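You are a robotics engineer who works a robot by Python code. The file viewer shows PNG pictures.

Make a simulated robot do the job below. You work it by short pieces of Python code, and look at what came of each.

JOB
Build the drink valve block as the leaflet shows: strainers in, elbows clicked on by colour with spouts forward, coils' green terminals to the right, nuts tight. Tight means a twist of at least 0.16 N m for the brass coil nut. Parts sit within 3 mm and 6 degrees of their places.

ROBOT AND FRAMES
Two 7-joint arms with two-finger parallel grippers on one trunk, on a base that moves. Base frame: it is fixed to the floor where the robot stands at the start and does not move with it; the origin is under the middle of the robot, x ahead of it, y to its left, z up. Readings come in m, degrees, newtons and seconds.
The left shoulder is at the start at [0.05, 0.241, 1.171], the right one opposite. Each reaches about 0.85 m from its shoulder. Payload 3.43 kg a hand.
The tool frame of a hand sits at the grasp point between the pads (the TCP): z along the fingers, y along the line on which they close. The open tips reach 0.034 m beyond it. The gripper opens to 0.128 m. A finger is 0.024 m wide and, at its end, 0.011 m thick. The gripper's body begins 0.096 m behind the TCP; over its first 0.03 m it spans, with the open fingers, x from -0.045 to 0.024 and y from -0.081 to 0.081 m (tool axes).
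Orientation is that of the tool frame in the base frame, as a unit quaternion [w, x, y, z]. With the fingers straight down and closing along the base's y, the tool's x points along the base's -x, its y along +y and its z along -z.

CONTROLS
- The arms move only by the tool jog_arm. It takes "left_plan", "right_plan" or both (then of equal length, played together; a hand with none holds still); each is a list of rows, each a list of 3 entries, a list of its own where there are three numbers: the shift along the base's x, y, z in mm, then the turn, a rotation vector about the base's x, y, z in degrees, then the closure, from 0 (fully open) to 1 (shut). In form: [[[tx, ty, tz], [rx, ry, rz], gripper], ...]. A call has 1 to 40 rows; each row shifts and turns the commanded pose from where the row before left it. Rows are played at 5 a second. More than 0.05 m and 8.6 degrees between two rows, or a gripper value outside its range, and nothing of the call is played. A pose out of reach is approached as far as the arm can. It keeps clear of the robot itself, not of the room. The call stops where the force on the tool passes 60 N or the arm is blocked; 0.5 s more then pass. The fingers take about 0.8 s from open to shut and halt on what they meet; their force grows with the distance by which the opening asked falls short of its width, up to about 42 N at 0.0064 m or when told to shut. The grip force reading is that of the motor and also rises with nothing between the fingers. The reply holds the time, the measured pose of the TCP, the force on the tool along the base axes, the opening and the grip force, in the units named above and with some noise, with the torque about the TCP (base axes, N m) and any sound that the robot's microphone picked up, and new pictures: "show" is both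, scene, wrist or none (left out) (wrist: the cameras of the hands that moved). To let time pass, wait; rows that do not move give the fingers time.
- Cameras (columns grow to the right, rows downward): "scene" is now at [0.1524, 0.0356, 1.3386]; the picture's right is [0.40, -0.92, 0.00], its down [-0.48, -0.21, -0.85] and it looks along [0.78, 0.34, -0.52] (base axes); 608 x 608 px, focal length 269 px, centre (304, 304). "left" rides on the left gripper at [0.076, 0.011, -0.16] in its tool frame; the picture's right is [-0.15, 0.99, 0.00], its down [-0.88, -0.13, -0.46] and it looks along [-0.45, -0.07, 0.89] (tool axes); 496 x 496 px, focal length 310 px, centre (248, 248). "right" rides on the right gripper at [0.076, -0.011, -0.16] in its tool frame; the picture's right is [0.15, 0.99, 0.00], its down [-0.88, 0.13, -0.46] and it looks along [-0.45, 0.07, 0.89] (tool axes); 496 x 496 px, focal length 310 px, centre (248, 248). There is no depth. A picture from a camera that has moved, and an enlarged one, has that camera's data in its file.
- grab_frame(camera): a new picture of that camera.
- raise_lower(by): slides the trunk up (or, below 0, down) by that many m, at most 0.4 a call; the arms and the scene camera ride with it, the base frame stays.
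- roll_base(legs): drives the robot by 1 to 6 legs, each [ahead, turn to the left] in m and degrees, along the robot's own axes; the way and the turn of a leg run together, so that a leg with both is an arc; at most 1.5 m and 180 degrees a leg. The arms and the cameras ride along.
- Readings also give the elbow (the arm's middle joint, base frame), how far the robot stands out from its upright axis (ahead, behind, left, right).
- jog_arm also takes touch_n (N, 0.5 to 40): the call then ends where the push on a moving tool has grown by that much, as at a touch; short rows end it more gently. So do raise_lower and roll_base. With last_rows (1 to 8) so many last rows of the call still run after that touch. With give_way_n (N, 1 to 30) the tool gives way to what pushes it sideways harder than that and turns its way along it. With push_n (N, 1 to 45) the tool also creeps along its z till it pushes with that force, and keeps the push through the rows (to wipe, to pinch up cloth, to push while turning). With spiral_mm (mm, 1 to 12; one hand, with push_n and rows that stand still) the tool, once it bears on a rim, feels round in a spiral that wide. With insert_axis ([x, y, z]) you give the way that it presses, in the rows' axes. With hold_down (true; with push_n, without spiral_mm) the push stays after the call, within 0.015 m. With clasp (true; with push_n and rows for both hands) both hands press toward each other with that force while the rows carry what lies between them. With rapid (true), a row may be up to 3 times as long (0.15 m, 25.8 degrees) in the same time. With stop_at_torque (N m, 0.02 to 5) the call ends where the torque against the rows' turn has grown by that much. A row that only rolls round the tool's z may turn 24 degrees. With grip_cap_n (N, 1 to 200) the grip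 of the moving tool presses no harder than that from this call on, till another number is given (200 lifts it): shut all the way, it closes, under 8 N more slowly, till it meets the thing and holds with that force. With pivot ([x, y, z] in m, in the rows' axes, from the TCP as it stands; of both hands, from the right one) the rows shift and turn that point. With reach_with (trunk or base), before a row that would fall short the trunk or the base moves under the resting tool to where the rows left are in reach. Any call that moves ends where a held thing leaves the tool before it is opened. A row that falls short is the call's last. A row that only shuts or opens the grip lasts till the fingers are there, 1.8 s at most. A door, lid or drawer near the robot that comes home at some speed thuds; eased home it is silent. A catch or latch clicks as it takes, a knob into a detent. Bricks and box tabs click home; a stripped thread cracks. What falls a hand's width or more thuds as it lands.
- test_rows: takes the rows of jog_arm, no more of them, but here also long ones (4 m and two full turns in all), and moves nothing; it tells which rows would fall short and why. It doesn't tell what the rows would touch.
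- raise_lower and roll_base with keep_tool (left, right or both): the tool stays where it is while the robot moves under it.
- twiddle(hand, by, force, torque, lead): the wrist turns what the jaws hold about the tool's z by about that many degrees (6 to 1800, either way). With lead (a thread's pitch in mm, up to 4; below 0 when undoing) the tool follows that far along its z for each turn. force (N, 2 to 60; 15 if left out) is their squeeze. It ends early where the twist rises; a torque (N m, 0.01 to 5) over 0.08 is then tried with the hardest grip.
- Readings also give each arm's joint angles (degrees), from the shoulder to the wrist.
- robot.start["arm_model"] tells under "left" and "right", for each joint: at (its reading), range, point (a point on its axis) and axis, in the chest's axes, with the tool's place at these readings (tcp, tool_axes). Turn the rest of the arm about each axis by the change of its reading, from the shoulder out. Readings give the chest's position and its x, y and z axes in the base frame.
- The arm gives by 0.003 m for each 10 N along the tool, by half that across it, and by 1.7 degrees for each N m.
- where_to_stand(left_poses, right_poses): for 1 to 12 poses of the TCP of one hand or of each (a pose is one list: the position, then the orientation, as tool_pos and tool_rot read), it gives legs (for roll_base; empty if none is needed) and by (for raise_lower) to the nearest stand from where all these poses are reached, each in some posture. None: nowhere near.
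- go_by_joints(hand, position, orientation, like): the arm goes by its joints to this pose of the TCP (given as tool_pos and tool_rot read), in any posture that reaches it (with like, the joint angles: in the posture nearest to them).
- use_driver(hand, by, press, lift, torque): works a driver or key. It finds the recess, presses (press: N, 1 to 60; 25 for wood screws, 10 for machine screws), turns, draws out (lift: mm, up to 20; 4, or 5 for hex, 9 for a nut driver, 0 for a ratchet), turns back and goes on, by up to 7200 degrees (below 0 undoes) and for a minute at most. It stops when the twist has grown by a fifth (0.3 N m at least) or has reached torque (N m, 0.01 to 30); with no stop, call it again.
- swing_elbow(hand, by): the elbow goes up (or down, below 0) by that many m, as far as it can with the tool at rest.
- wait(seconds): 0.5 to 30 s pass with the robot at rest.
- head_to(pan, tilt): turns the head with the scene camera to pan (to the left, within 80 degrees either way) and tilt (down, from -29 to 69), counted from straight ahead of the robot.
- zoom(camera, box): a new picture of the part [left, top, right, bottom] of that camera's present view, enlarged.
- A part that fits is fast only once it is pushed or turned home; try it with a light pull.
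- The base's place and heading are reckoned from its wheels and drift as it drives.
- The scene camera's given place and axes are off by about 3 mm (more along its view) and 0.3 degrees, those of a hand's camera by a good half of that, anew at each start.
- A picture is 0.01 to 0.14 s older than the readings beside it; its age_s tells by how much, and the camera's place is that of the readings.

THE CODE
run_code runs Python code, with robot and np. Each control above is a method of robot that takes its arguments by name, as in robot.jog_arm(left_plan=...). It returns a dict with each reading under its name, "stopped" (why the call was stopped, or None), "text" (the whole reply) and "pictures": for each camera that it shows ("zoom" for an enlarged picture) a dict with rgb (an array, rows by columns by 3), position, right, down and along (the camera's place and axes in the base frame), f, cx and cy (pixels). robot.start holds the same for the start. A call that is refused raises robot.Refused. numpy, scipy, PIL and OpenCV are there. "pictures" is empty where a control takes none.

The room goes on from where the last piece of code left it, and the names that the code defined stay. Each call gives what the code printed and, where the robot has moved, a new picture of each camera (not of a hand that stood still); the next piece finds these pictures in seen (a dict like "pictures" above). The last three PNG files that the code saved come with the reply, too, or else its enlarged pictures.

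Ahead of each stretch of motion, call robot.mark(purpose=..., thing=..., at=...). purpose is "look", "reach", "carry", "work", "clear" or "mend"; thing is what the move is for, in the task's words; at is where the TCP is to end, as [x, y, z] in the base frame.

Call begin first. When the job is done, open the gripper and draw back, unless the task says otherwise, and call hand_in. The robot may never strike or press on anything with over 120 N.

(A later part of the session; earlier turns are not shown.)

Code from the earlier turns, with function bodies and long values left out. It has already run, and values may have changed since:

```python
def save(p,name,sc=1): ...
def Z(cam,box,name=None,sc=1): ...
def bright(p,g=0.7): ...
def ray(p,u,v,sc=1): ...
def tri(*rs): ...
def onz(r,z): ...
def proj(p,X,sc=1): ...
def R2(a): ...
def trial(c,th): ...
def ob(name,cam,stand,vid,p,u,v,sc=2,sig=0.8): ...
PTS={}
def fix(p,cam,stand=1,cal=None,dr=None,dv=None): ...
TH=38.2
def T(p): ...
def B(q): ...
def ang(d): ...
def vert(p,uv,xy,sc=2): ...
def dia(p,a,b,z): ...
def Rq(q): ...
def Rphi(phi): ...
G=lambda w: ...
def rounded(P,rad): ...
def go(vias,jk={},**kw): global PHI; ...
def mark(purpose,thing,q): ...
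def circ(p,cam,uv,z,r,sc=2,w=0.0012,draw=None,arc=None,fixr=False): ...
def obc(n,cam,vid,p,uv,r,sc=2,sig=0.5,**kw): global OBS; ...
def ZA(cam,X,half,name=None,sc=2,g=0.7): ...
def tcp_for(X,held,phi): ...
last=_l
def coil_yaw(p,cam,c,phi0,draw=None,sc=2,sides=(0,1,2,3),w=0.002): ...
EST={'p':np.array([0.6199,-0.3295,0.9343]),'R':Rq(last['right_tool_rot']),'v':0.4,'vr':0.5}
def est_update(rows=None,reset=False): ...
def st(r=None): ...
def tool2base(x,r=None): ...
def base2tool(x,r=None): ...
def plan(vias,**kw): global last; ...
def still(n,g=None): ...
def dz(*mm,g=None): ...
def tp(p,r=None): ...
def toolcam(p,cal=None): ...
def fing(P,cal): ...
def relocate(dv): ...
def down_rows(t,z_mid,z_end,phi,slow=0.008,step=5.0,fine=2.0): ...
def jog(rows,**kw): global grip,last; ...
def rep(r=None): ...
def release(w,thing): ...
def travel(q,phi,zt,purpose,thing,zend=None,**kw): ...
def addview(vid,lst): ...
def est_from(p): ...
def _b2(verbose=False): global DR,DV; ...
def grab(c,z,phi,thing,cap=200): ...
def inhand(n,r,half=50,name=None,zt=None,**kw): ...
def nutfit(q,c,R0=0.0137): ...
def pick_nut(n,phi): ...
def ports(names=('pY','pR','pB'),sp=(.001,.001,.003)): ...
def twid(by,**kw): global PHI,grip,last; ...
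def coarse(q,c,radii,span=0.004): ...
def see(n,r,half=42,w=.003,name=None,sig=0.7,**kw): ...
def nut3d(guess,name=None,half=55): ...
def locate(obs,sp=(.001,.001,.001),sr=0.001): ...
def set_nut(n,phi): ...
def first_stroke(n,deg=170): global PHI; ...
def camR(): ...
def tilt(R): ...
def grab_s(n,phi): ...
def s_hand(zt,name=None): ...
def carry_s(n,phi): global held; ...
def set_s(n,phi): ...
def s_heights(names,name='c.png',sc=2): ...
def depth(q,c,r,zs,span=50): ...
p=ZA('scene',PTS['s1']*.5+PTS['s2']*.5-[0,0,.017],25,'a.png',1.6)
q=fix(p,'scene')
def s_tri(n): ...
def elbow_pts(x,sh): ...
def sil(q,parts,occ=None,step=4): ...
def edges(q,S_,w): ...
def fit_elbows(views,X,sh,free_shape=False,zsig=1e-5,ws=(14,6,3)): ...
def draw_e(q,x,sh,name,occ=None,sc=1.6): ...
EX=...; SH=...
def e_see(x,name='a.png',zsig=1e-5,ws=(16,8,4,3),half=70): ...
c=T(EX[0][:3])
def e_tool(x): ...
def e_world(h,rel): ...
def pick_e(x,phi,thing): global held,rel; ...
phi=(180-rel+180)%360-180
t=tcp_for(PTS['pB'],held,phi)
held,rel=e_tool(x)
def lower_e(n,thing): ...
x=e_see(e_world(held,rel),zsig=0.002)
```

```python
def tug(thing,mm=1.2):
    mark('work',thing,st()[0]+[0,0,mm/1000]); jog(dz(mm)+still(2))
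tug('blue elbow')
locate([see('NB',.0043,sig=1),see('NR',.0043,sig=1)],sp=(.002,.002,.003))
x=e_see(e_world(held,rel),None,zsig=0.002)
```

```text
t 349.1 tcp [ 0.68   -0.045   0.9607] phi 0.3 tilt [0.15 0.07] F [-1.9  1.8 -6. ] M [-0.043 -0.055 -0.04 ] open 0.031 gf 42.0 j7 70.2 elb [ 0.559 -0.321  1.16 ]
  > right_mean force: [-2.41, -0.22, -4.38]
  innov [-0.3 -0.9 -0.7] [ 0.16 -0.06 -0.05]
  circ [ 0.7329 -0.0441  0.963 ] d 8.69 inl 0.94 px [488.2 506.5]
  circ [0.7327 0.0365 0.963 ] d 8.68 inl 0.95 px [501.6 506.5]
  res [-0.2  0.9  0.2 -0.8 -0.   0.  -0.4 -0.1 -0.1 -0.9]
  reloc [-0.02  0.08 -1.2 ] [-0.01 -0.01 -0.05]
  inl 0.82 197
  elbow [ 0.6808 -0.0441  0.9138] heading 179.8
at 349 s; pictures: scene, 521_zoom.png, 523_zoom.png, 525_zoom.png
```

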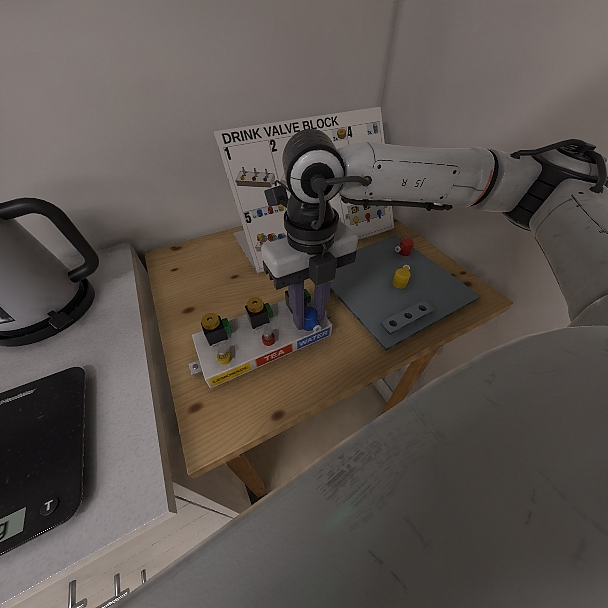

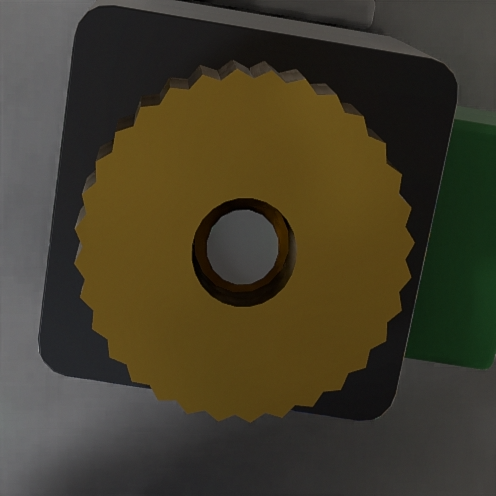

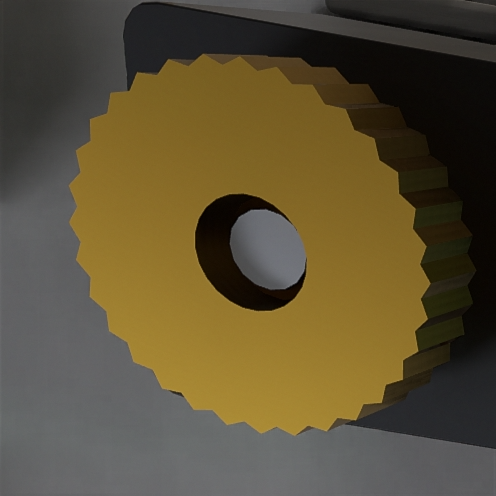

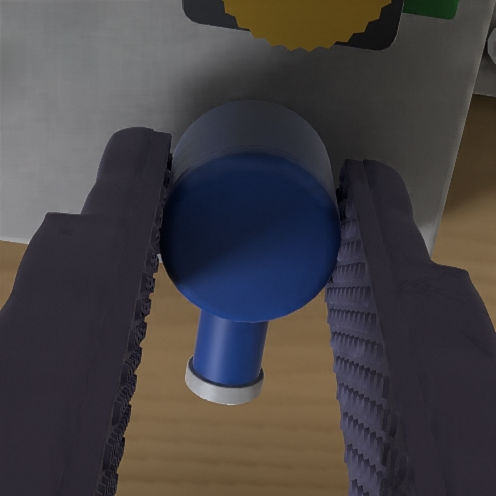

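```python
release(0.048,'blue elbow'); EST['p'][2]+=0.0013
c=T(EX[2][:3])
travel([c[0],c[1],0.97],98.2,1.03,'reach','red elbow',0.9346,rad=0.03,rs=(0.04,0.005),acc=0.008)
x=e_see(EX[2],zsig=0.003); print(c)
```

```text
t 350.3 tcp [ 0.68   -0.045   0.9608] phi 0.3 tilt [0.25 0.03] F [ 0.6 -1.4  0.6] M [ 0.011 -0.034 -0.01 ] open 0.0481 gf 0.1 j7 70.3 elb [ 0.559 -0.321  1.16 ]
  > right_mean force: [-0.32, -0.45, 0.17]
  innov [-0.2 -0.9  0.6] [ 0.19 -0.16  0.01]
t 354.3 tcp [ 0.7882 -0.3808  0.9696] phi 98.1 tilt [-0.1  -0.06] F [-0.1 -0.   0.2] M [ 0.022 -0.005  0.04 ] open 0.0481 gf 0.1 j7 -96.0 elb [ 0.492 -0.37   1.166]
  innov [-1.1 -0.7 -0.4] [-0.11  0.04 -0.09]
  inl 0.9 169
  elbow [ 0.791  -0.3815  0.8868] heading 97.5
[ 0.7893 -0.38    0.8886]
at 354 s; pictures: scene, right, a.png
```

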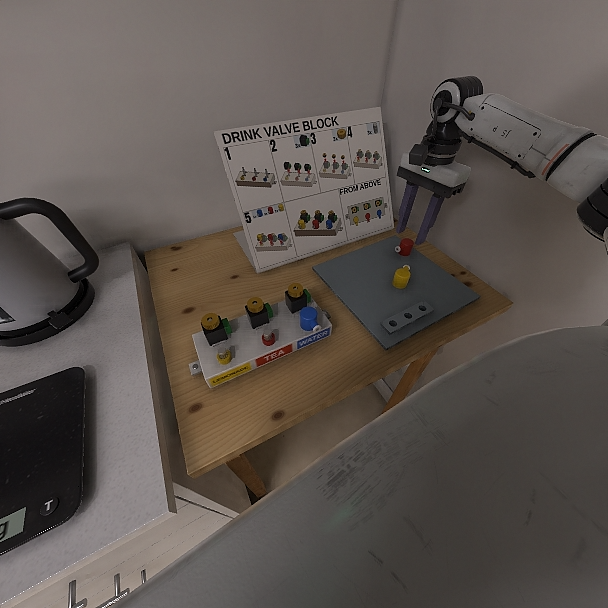

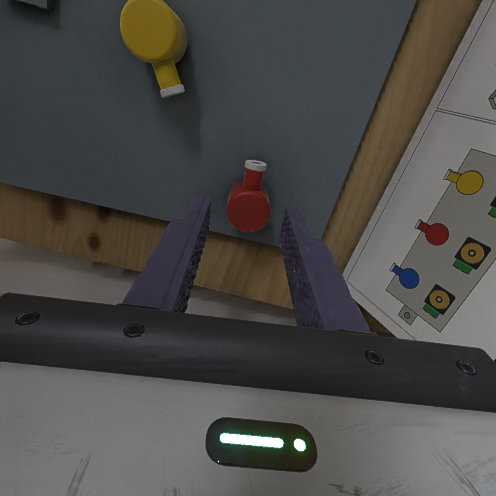

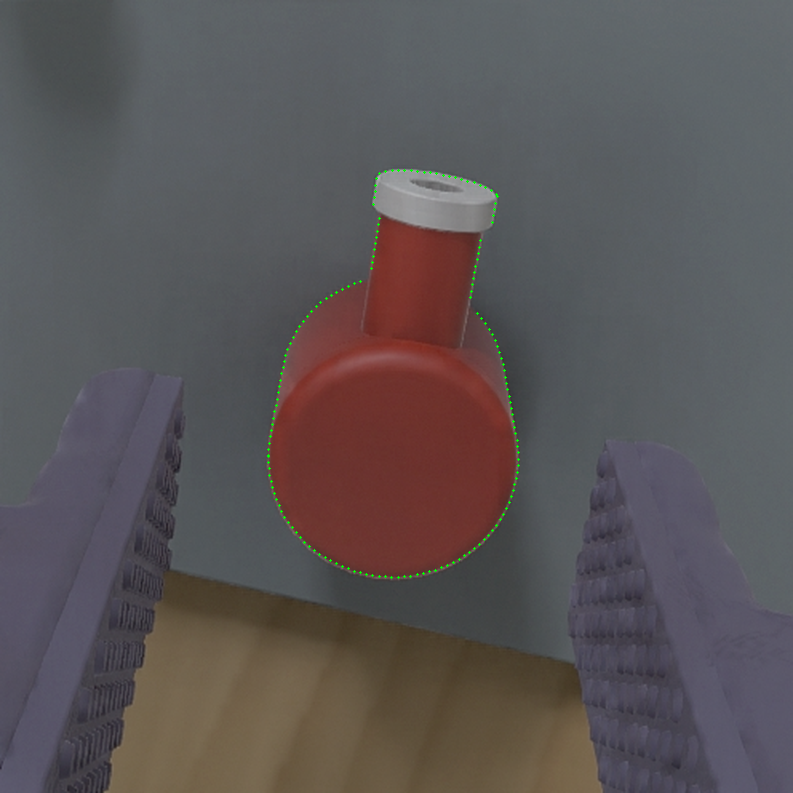

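```python
x[2]=0.888; x=e_see(x,None)
pick_e(x,97.5,'red elbow')
assert abs(last['right_opening']-0.0312)<0.0015
phi=180-rel; t=tcp_for(PTS['pR'],held,phi); print(phi)
travel([t[0],t[1],0.992],phi,1.035,'carry','red elbow',0.96,v=0.034,acc=0.006,rs=(0.04,0.004),rad=0.035)
locate([see('NB',.0043,sig=1),see('NY',.0043,sig=1)],sp=(.002,.002,.002))
x=e_see(e_world(held,rel),zsig=0.0005); print(T(PTS['pR']),tilt(camR()),e_tool(x))
```

```text
inl 0.85 169
  elbow [ 0.7909 -0.3812  0.888 ] heading 97.5
t 355.5 tcp [ 0.7911 -0.3803  0.9352] phi 97.6 tilt [0. 0.] F [-0.7 -0.1  0.4] M [-0.008  0.006  0.02 ] open 0.0481 gf 0.1 j7 -95.6 elb [ 0.489 -0.372  1.156]
  innov [0.2 0.9 1.2] [-0.   0.   0.1]
t 356.6 tcp [ 0.791  -0.3806  0.9349] phi 97.6 tilt [0. 0.] F [ 0.3  0.1 -0.8] M [0.026 0.017 0.   ] open 0.031 gf 41.8 j7 -95.6 elb [ 0.492 -0.37   1.155]
  > right_mean force: [-0.03, 0.02, -0.29]
  innov [0.1 0.5 0.8] [-0.    0.    0.09]
  inl 0.66 196
  elbow [ 0.791  -0.3816  0.888 ] heading 97.3
held [-0.5184 -0.0365 46.1812] -0.1964949688446609
180.19649496884466
t 361.3 tcp [0.68   0.0375 0.9923] phi -179.6 tilt [-0.11  0.04] F [-1.  -0.5  0.9] M [ 0.002 -0.014 -0.04 ] open 0.031 gf 41.6 j7 -100.0 elb [ 0.611 -0.254  1.177]
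  innov [-0.4  1.3  0.3] [-0.04  0.11  0.25]
  circ [ 0.7338 -0.0452  0.963 ] d 8.68 inl 0.97 px [479.2 485.3]
  circ [0.7341 0.1151 0.963 ] d 8.68 inl 0.79 px [466.9 485.8]
  res [-0.   0.4  0.1 -0.4 -0.6  0.2 -0.2 -0.2 -0.1  0.5]
  reloc [-0.67  1.05 -0.35] [-0.01 -0.01  0.03]
  inl 0.69 197
  elbow [0.6802 0.0373 0.9454] heading 179.9
[0.6809 0.0362 0.9253] [-0.06  0.12] (array([-0.0005, -0.    ,  0.0463]), np.float64(-0.3309765126346065))
at 361 s; pictures: scene, right, b.png, a.png
```

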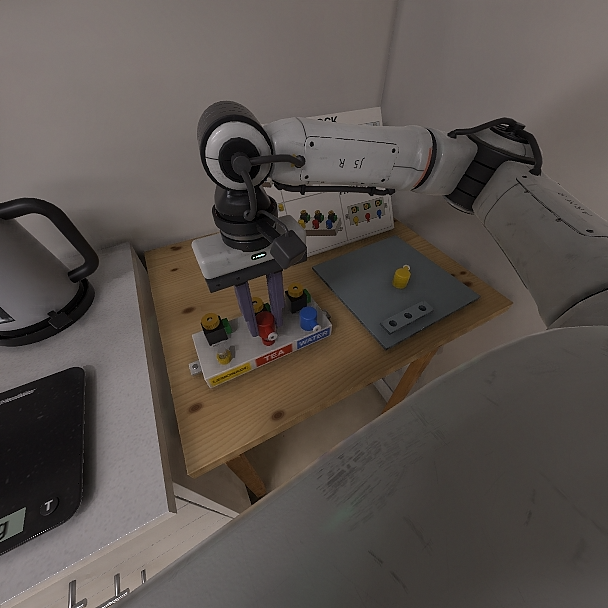

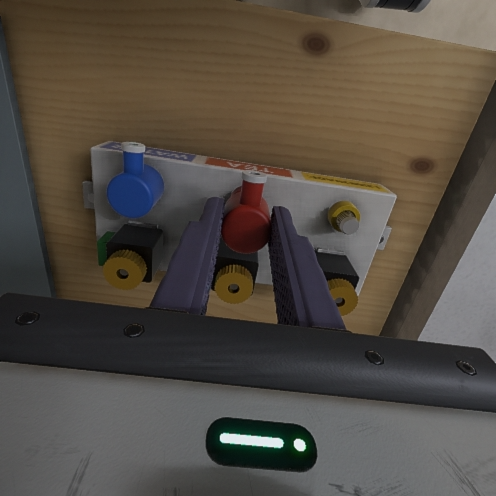

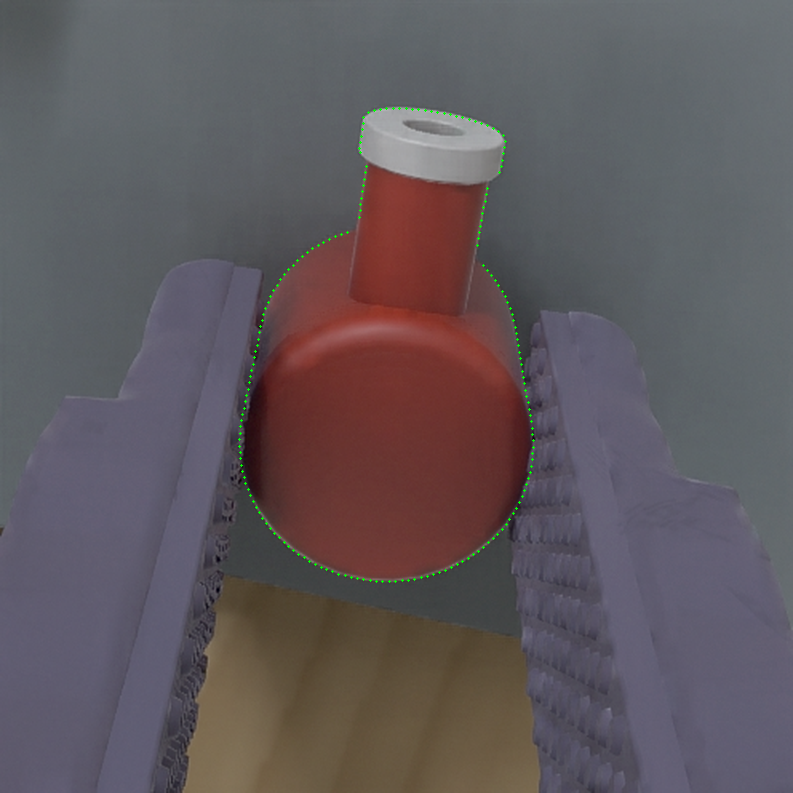

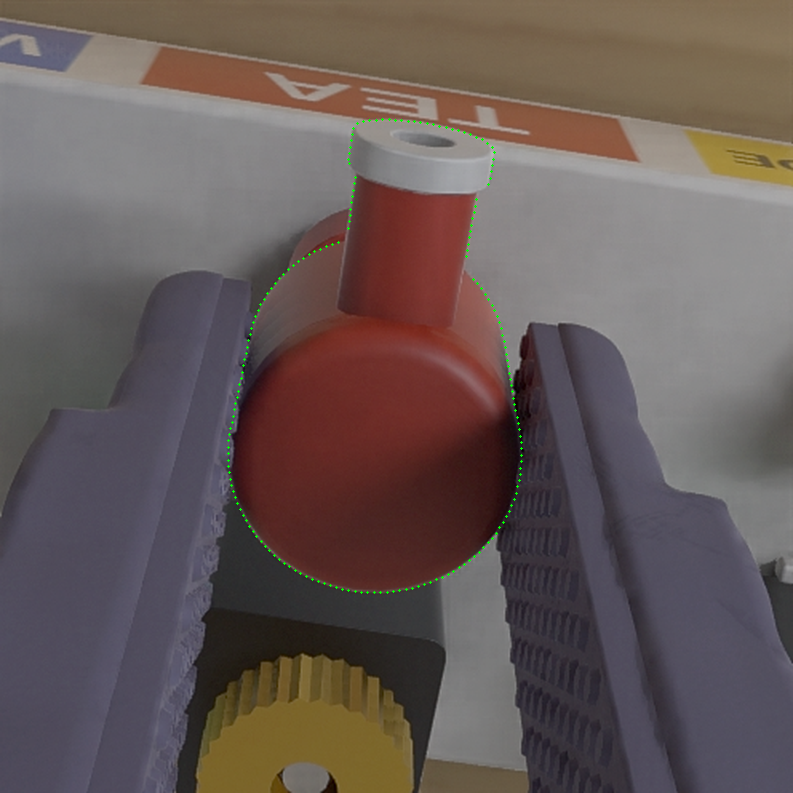

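```python
xb=e_see(np.r_[PTS['pB'][:2],0.9138,np.radians(180+TH)],None); print(T(PTS['pB']))
held,rel=e_tool(x)
assert np.linalg.norm(xb[:2]-PTS['pB'][:2])<0.001
lower_e('pR','red elbow')
locate([see('NB',.0043,sig=1),see('NR',.0043,sig=1)],sp=(.002,.002,.003))
x=e_see(e_world(held,rel),zsig=0.001); print(e_tool(x)); ZA('scene',PTS['pR']+[0,0,.01],25,'c.png',1.2);
```

```text
inl 0.92 192
  elbow [ 0.6809 -0.0439  0.9138] heading 179.8
[ 0.6809 -0.0438  0.9253]
t 364.1 tcp [0.6809 0.0345 0.9622] phi -179.7 tilt [-0.07  0.15] F [-1.1 -0.1  4.9] M [-0.011  0.034  0.01 ] open 0.031 gf 42.0 j7 -100.5 elb [ 0.608 -0.256  1.168]
  > heard: snap
  innov [ 0.6 -1.7  3.1] [0.07 0.15 0.01]
  circ [ 0.7308 -0.0422  0.963 ] d 8.54 inl 0.93 px [487.8 504.7]
  circ [0.7308 0.0368 0.963 ] d 8.53 inl 0.88 px [487.  499.8]
  res [ 0.  -0.3 -0.   0.3  0.5 -0.2  0.7  0.1  0.  -0.2]
  reloc [ 0.61 -0.96  1.96] [ 0.01  0.   -0.01]
  inl 0.72 196
  elbow [0.6818 0.0353 0.9142] heading -179.7
(array([-0.0007,  0.0001,  0.0469]), np.float64(-0.06617428718658402))
at 364 s; pictures: scene, right, a.png, c.png
```

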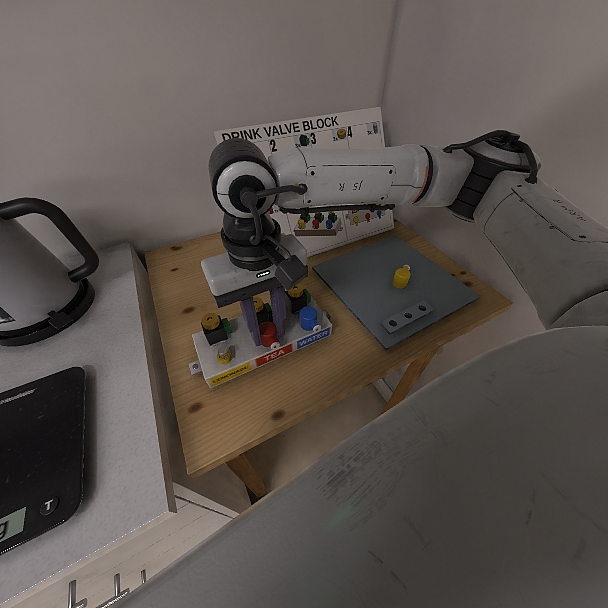

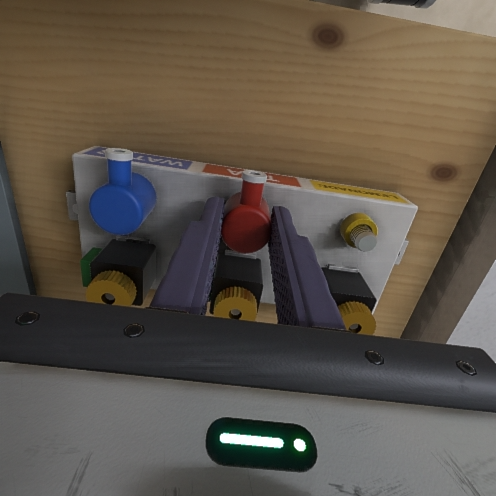

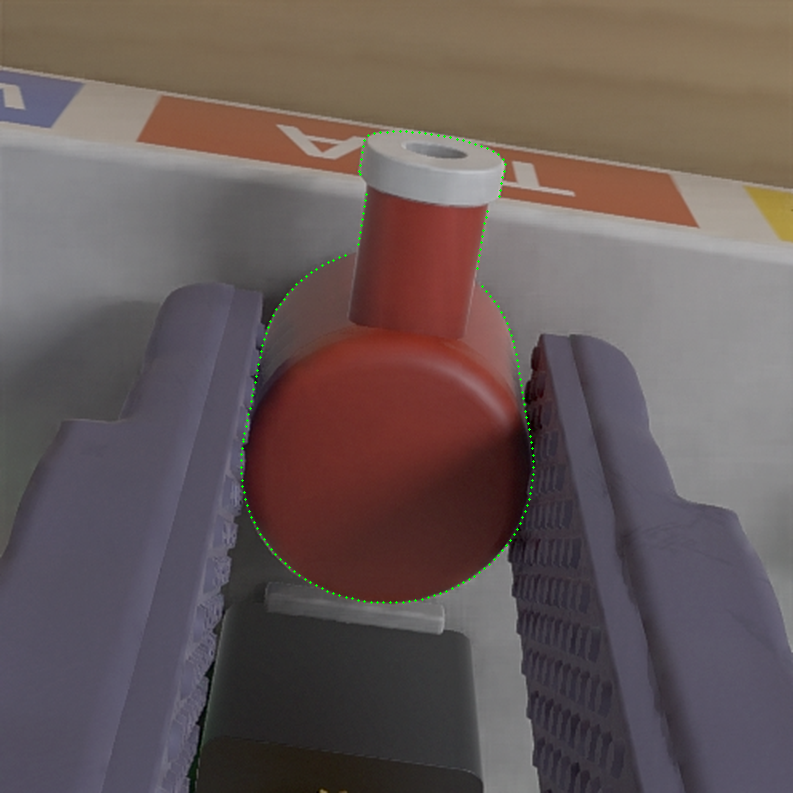

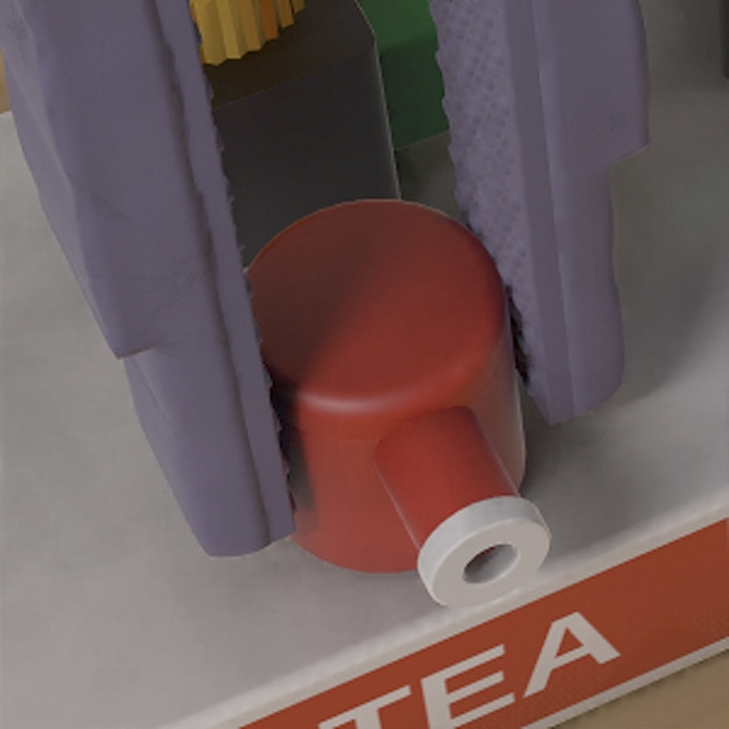

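```python
tug('red elbow',2.9); fz=last['right_mean force'][2]; EST['p'][2]-=0.0028
locate([see('NB',.0043,sig=1),see('NR',.0043,sig=1)],sp=(.002,.002,.003))
x=e_see(e_world(held,rel),None,zsig=0.001)
assert fz<-2.5 and x[2]<0.9152
release(0.048,'red elbow'); EST['p'][2]+=0.0013
c=T(EX[1][:3])
travel([c[0],c[1],0.97],121.2,1.025,'reach','yellow elbow',0.9346,rad=0.03,rs=(0.04,0.005),acc=0.008)
x=e_see(EX[1],zsig=0.002); print(c)
```

```text
t 364.8 tcp [0.6805 0.035  0.9612] phi -179.7 tilt [-0.07  0.15] F [-2.2  2.9 -2.8] M [-0.012 -0.016 -0.06 ] open 0.031 gf 42.1 j7 -100.4 elb [ 0.612 -0.257  1.169]
  > right_mean force: [-3.42, 0.31, -2.33]
  innov [-0.6 -0.2 -2.8] [0.06 0.14 0.02]
  circ [ 0.734 -0.045  0.963] d 8.59 inl 0.79 px [480.4 506.5]
  circ [0.7342 0.0353 0.963 ] d 8.62 inl 0.81 px [483.4 504.3]
  res [-0.   0.3  0.1 -0.3 -0.4  0.1 -0.2 -0.1 -0.1  0.2]
  reloc [-0.52  0.72 -0.73] [-0.01 -0.    0.01]
  inl 0.78 196
  elbow [0.6811 0.036  0.9137] heading -179.7
Traceback (most recent call last):
  File "code72", line 4, in <module>
    assert fz<-2.5 and x[2]<0.9152
           ^^^^^^^^^^^^^^^^^^^^^^^
AssertionError
at 365 s; pictures: scene, 561_zoom.png, 563_zoom.png, 565_zoom.png
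```

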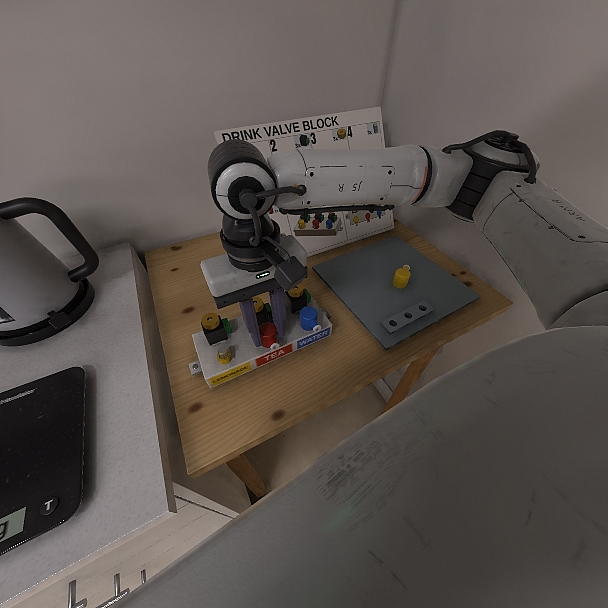

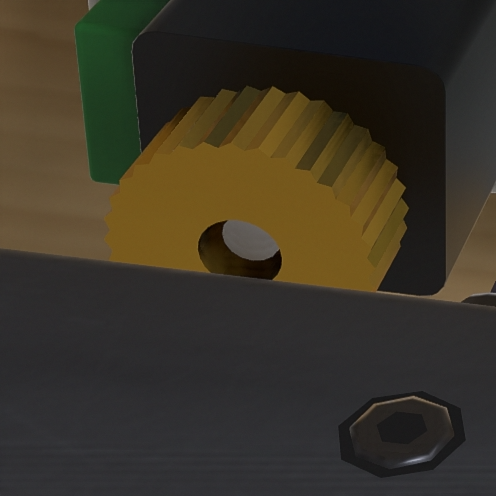

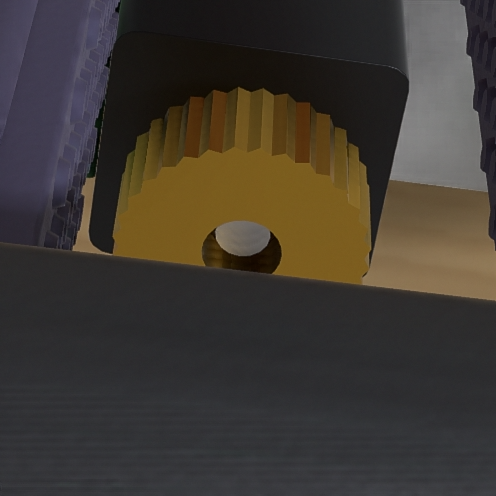

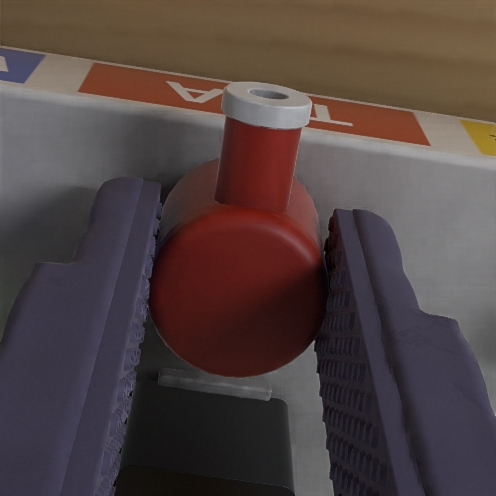

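```python
tug('red elbow',0.8); fz=last['right_mean force'][2]; EST['p'][2]-=0.0008
assert fz<-3.3
release(0.048,'red elbow'); EST['p'][2]+=0.0015
c=T(EX[1][:3])
travel([c[0],c[1],0.97],121.2,1.025,'reach','yellow elbow',0.9346,rad=0.03,rs=(0.04,0.005),acc=0.008)
x=e_see(EX[1],zsig=0.002); print(c)
```

```text
t 365.5 tcp [0.6804 0.0349 0.9612] phi -179.7 tilt [-0.07  0.15] F [-1.8  4.1 -4.1] M [-0.015 -0.052 -0.05 ] open 0.031 gf 42.5 j7 -100.3 elb [ 0.612 -0.257  1.169]
  > right_mean force: [-3.74, 3.04, -4.33]
  innov [-0.1 -1.   0. ] [0.06 0.13 0.  ]
t 366.7 tcp [0.6805 0.035  0.9612] phi -179.7 tilt [-0.07  0.15] F [-0.1 -0.7 -0.3] M [-0.019 -0.024  0.01 ] open 0.0482 gf 0.0 j7 -100.3 elb [ 0.612 -0.257  1.169]
  > right_mean force: [-0.31, 0.49, -0.12]
  innov [-0.  -0.9  0.8] [0.06 0.12 0.  ]
t 370.2 tcp [ 0.706  -0.2943  0.9719] phi 121.2 tilt [0.1  0.24] F [ 0.9 -0.1  0. ] M [ 0.012  0.016 -0.03 ] open 0.0482 gf 0.0 j7 -97.0 elb [ 0.425 -0.399  1.171]
  innov [ 0.9 -1.9  1.9] [ 0.25  0.07 -0.02]
  inl 0.99 166
  elbow [ 0.7051 -0.2922  0.8864] heading -58.5
[ 0.7051 -0.2924  0.8886]
at 370 s; pictures: scene, right, a.png
```

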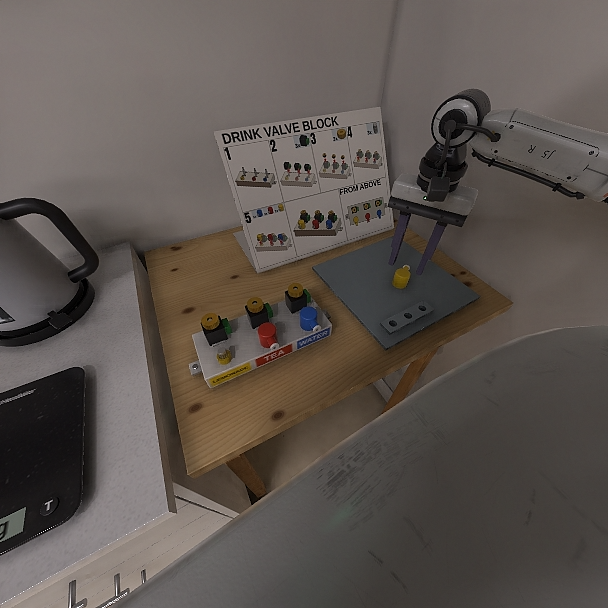

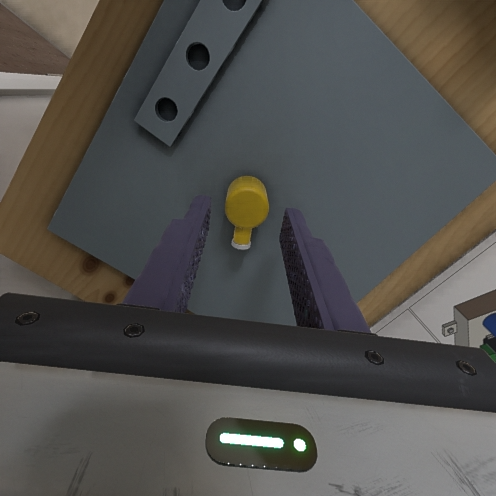

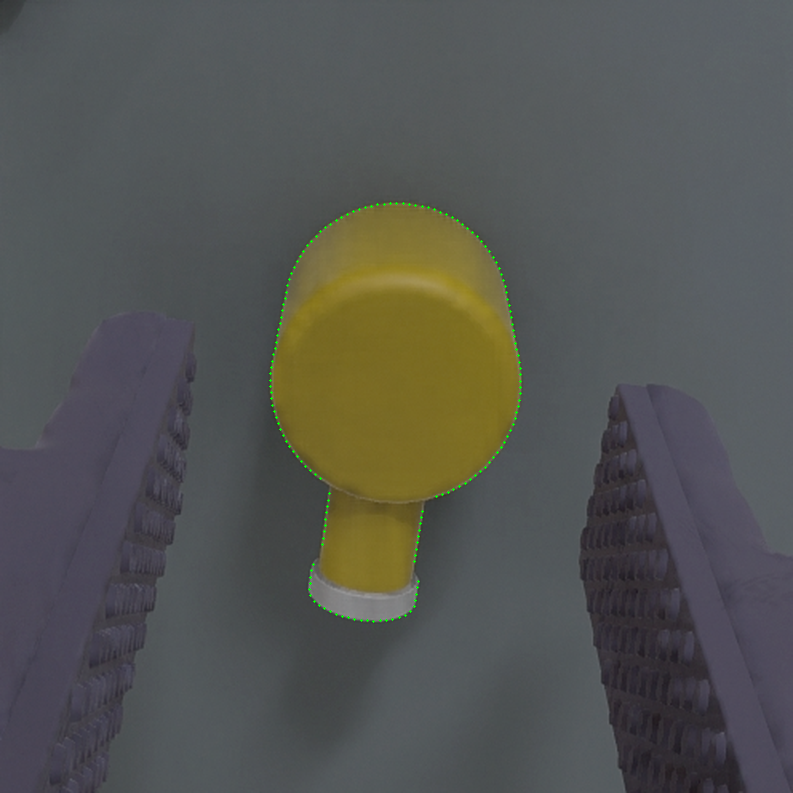

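```python
EST['p'][2]+=0.0018; x[2]+=0.0018
pick_e(x,121.5,'yellow elbow')
assert abs(last['right_opening']-0.0312)<0.0015
phi=(180-rel+180)%360-180; t=tcp_for(PTS['pY'],held,phi); print(phi)
travel([t[0],t[1],0.992],phi,1.03,'carry','yellow elbow',0.96,v=0.034,acc=0.006,rs=(0.04,0.004),rad=0.035,dphi=-121)
locate([see('NR',.0043,sig=1),see('NY',.0043,sig=1)],sp=(.002,.002,.002))
x=e_see(e_world(held,rel),zsig=0.0005); print(T(PTS['pY']),tilt(camR()),e_tool(x))
```

```text
t 371.5 tcp [ 0.7033 -0.2925  0.9347] phi 121.3 tilt [0.1  0.24] F [ 0.4 -0.1  0.2] M [-0.012 -0.016  0.02 ] open 0.0482 gf 0.0 j7 -96.8 elb [ 0.425 -0.401  1.165]
  innov [-1.7 -0.3  0.5] [ 0.25  0.07 -0.21]
t 372.7 tcp [ 0.704  -0.292   0.9345] phi 121.8 tilt [0. 0.] F [-0.3  0.5 -0.6] M [-0.026 -0.017  0.02 ] open 0.0309 gf 42.0 j7 -97.0 elb [ 0.424 -0.4    1.164]
  > right_mean force: [-0.13, 0.09, 0.2]
  innov [-0.9  0.2  0.3] [-0.02 -0.01  0.28]
  inl 0.83 197
  elbow [ 0.7053 -0.2931  0.8887] heading -58.6
held [-1.027  -0.0287 45.5843] 179.85369622031078
0.14630377968921948
t 377.6 tcp [0.6827 0.1142 0.9915] phi 0.4 tilt [-0.07 -0.22] F [-0.1  0.6 -0.3] M [ 0.026  0.017 -0.04 ] open 0.0309 gf 42.1 j7 84.9 elb [ 0.638 -0.181  1.2  ]
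  innov [ 0.7 -1.9 -0.5] [-0.22 -0.08  0.3 ]
  circ [0.7315 0.0364 0.963 ] d 8.68 inl 0.95 px [502.4 527.6]
  circ [0.7318 0.1167 0.963 ] d 8.66 inl 1.00 px [504.5 531.7]
  res [ 0.1 -1.1 -0.1  1.1  0.7  0.1 -0.4  0.1  0.   1. ]
  reloc [ 1.27 -0.89 -0.78] [0.01 0.   0.05]
  inl 0.8 196
  elbow [0.6823 0.115  0.9453] heading 179.9
[0.681  0.1161 0.9253] [-0.04 -0.12] (array([-0.001 ,  0.    ,  0.0458]), np.float64(179.66953741250438))
at 378 s; pictures: scene, right, b.png, a.png
```

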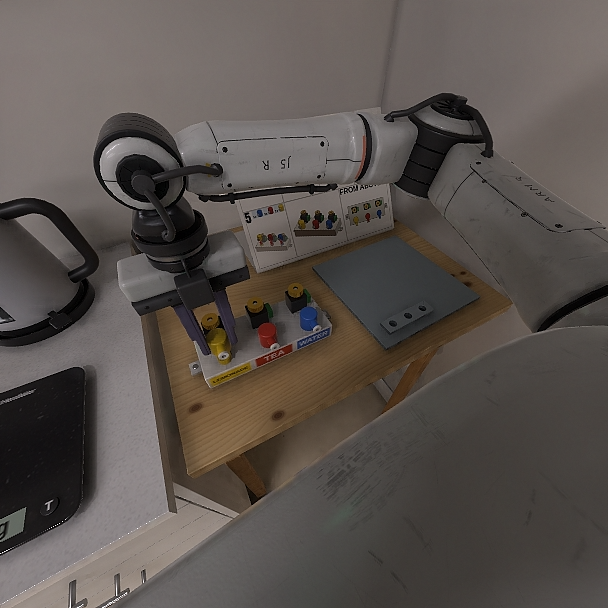

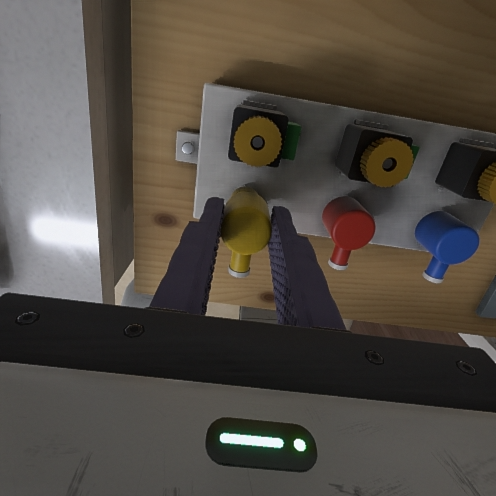

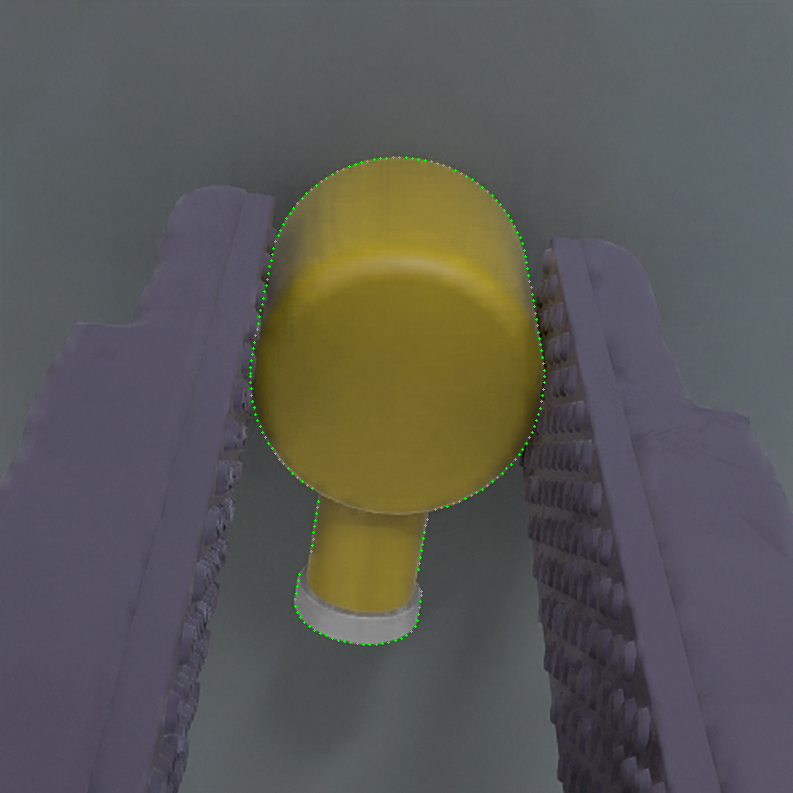

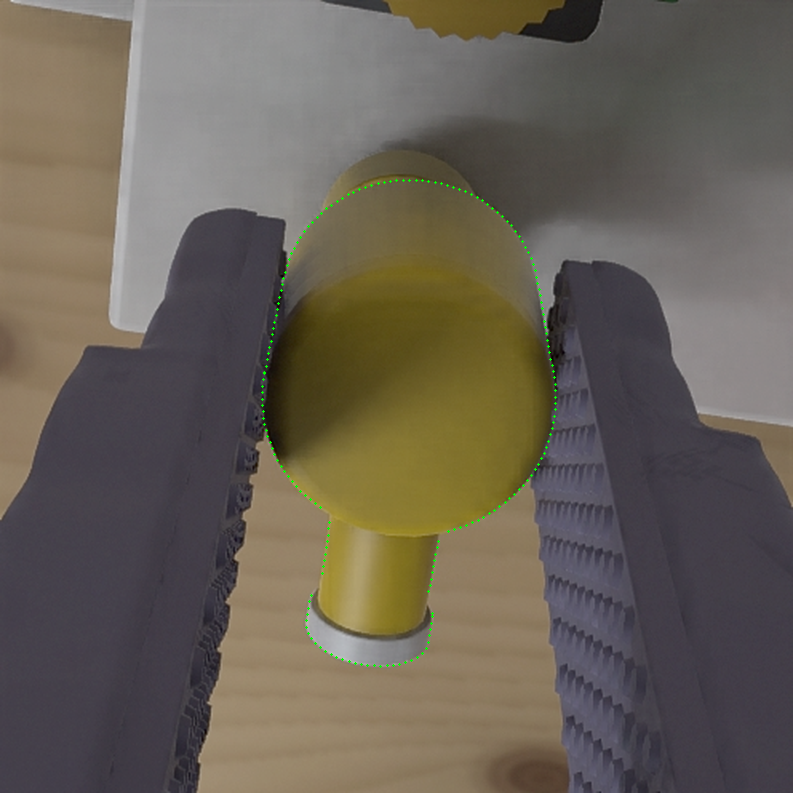

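```python
held,rel=e_tool(x)
lower_e('pY','yellow elbow')
locate([see('NY',.0043,sig=1),see('NR',.0043,sig=1)],sp=(.002,.002,.003))
x=e_see(e_world(held,rel),zsig=0.001); print(e_tool(x)); ZA('scene',PTS['pY']+[0,0,.01],25,'c.png',1.2);
```

```text
t 380.4 tcp [0.6806 0.1154 0.9601] phi 0.4 tilt [ 0.14 -0.29] F [ 0.9 -1.1  3.3] M [-0.07  -0.008 -0.01 ] open 0.0309 gf 41.9 j7 85.6 elb [ 0.642 -0.182  1.188]
  innov [-1.4 -0.7  1.5] [-0.14 -0.29  0.11]
  circ [0.734  0.1154 0.963 ] d 8.53 inl 1.00 px [517.5 522.4]
  circ [0.7339 0.0365 0.963 ] d 8.53 inl 0.98 px [502.2 514.3]
  res [-0.1  0.4  0.1 -0.4 -0.4  0.1  0.7  0.   0.1  0.4]
  reloc [-0.59  0.65  2.09] [0.   0.   0.02]
  inl 0.85 196
  elbow [0.6804 0.1168 0.915 ] heading -180.0
(array([-0.001 ,  0.    ,  0.0457]), np.float64(179.66797567952324))
at 380 s; pictures: scene, right, a.png, c.png
```

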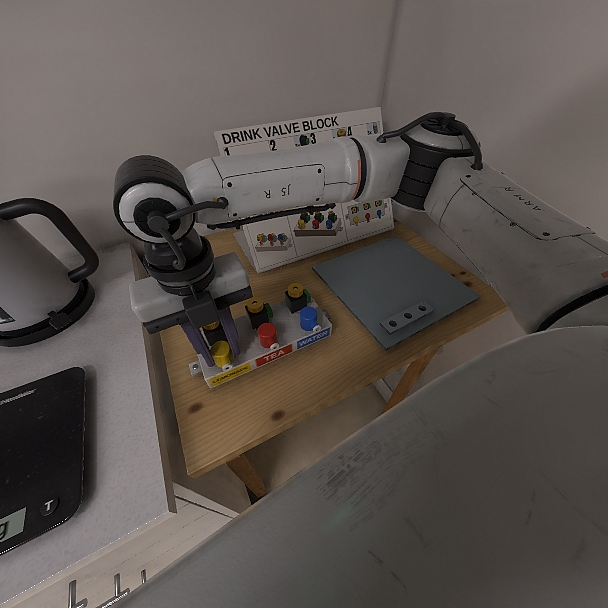

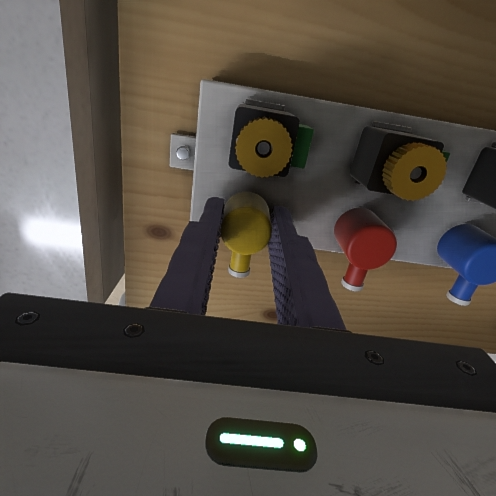

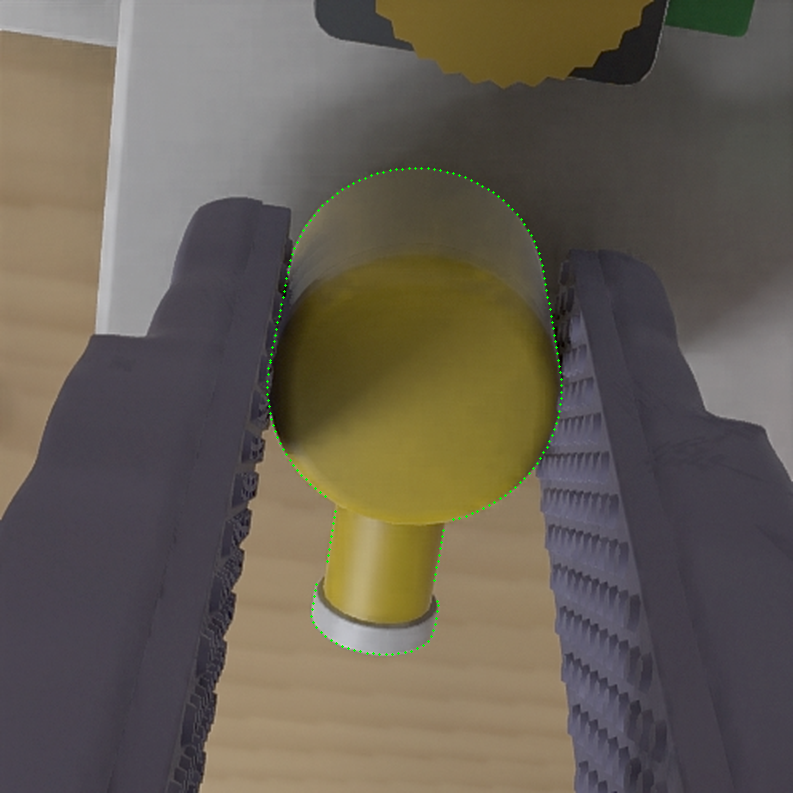

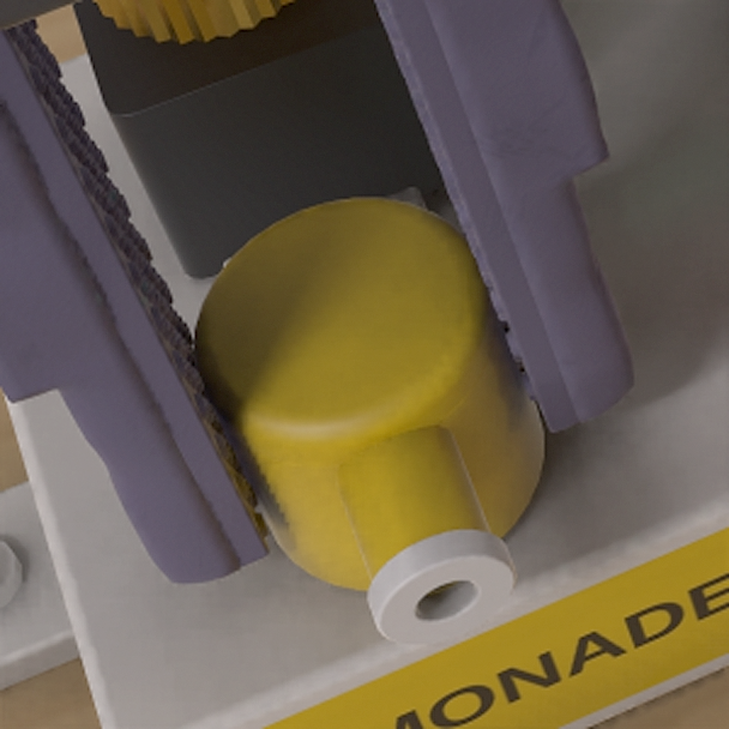

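```python
mark('work','yellow elbow',st()[0]-[0,0,0.0012])
jog(dz(-1,-1)+still(2))
EST['p'][2]+=0.0008
locate([see('NY',.0043,sig=1),see('NR',.0043,sig=1)],sp=(.002,.002,.003))
x=e_see(e_world(held,rel),zsig=0.001)
```

```text
t 381.3 tcp [0.6807 0.1159 0.9604] phi 0.4 tilt [ 0.14 -0.29] F [ 0.7 -1.4  3.7] M [-0.039 -0.033 -0.01 ] open 0.0309 gf 42.2 j7 85.4 elb [ 0.639 -0.182  1.189]
  > right_mean force: [1.88, -0.49, 4.67]
  > heard: snap
  innov [-0.7 -0.9  1.6] [-0.13 -0.28  0.08]
  circ [0.7324 0.1165 0.963 ] d 8.63 inl 1.00 px [501.9 517.8]
  circ [0.7323 0.0366 0.963 ] d 8.64 inl 0.97 px [494.3 510.6]
  res [-0.1  0.4  0.1 -0.4  0.4  0.   0.   0.   0.   0.4]
  reloc [ 0.71 -0.56  0.1 ] [0.   0.   0.02]
  inl 0.84 196
  elbow [0.6811 0.1162 0.914 ] heading -179.9
at 381 s; pictures: scene, a.png
```

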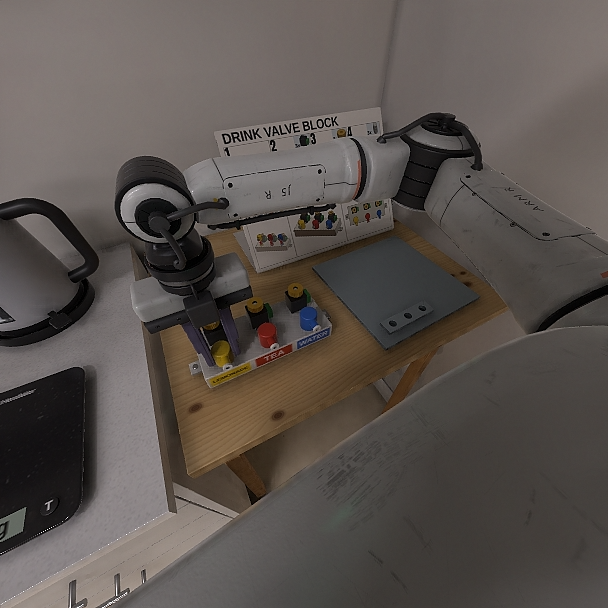

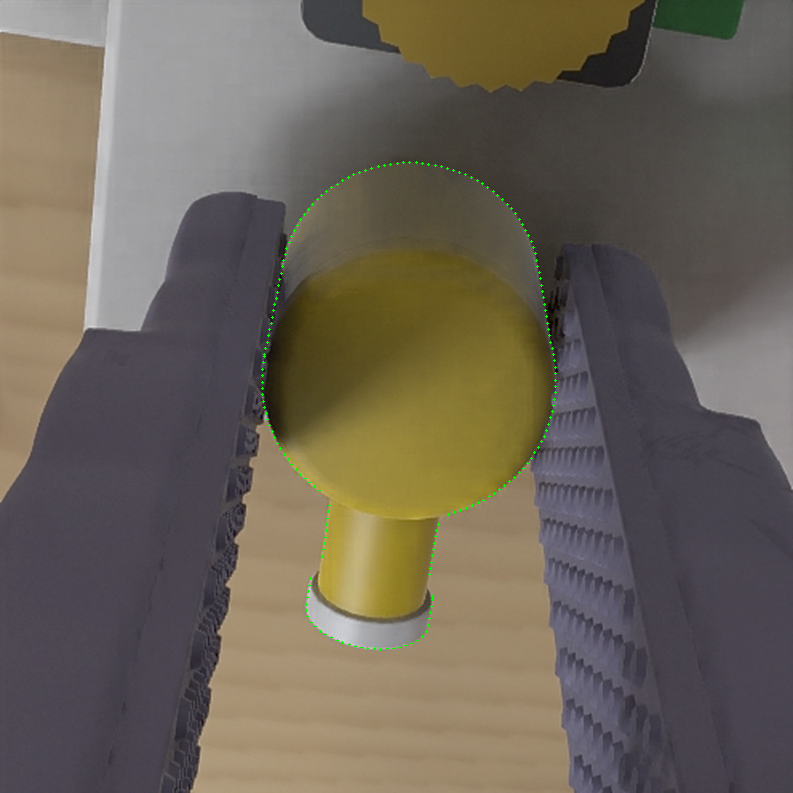

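```python
tug('yellow elbow',3.6); fz=last['right_mean force'][2]; EST['p'][2]-=0.0035
locate([see('NY',.0043,sig=1),see('NR',.0043,sig=1)],sp=(.002,.002,.003))
x=e_see(e_world(held,rel),None,zsig=0.001)
assert fz<-2.5 and x[2]<0.9148
release(0.05,'yellow elbow'); EST['p'][2]+=0.0015
p=st()[0]; q=[p[0]-0.03,p[1],1.11]; mark('clear','valve block',q)
go([[p[0],p[1],1.05],q],g=0.0,gs=(0.5,1.0),acc=0.008)
sF=ZA('scene',(PTS['pR']+PTS['tR'])/2,85,'c.png',2)
hF=ZA('right',(PTS['pR']+PTS['tR'])/2,125,'a.png',2)
```

```text
t 382.0 tcp [0.6807 0.1159 0.9604] phi 0.4 tilt [ 0.14 -0.29] F [ 2.7 -0.6 -1.4] M [-0.016 -0.102  0.02 ] open 0.0309 gf 42.1 j7 85.5 elb [ 0.639 -0.182  1.189]
  > right_mean force: [2.52, 0.77, -1.92]
  innov [-1.4 -0.3 -3. ] [-0.13 -0.26  0.05]
  circ [0.7331 0.1159 0.963 ] d 8.64 inl 1.00 px [502.2 517.3]
  circ [0.733 0.036 0.963] d 8.65 inl 0.98 px [494.3 510. ]
  res [-0.   0.2  0.  -0.2  0.   0.   0.   0.   0.   0.2]
  reloc [0.02 0.   0.02] [0.   0.   0.01]
  inl 0.86 196
  elbow [0.6811 0.1161 0.914 ] heading -179.9
Traceback (most recent call last):
  File "code77", line 4, in <module>
    assert fz<-2.5 and x[2]<0.9148
           ^^^^^^^^^^^^^^^^^^^^^^^
AssertionError
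at 382 s; pictures: scene, 606_zoom.png, 608_zoom.png, 610_zoom.png
```

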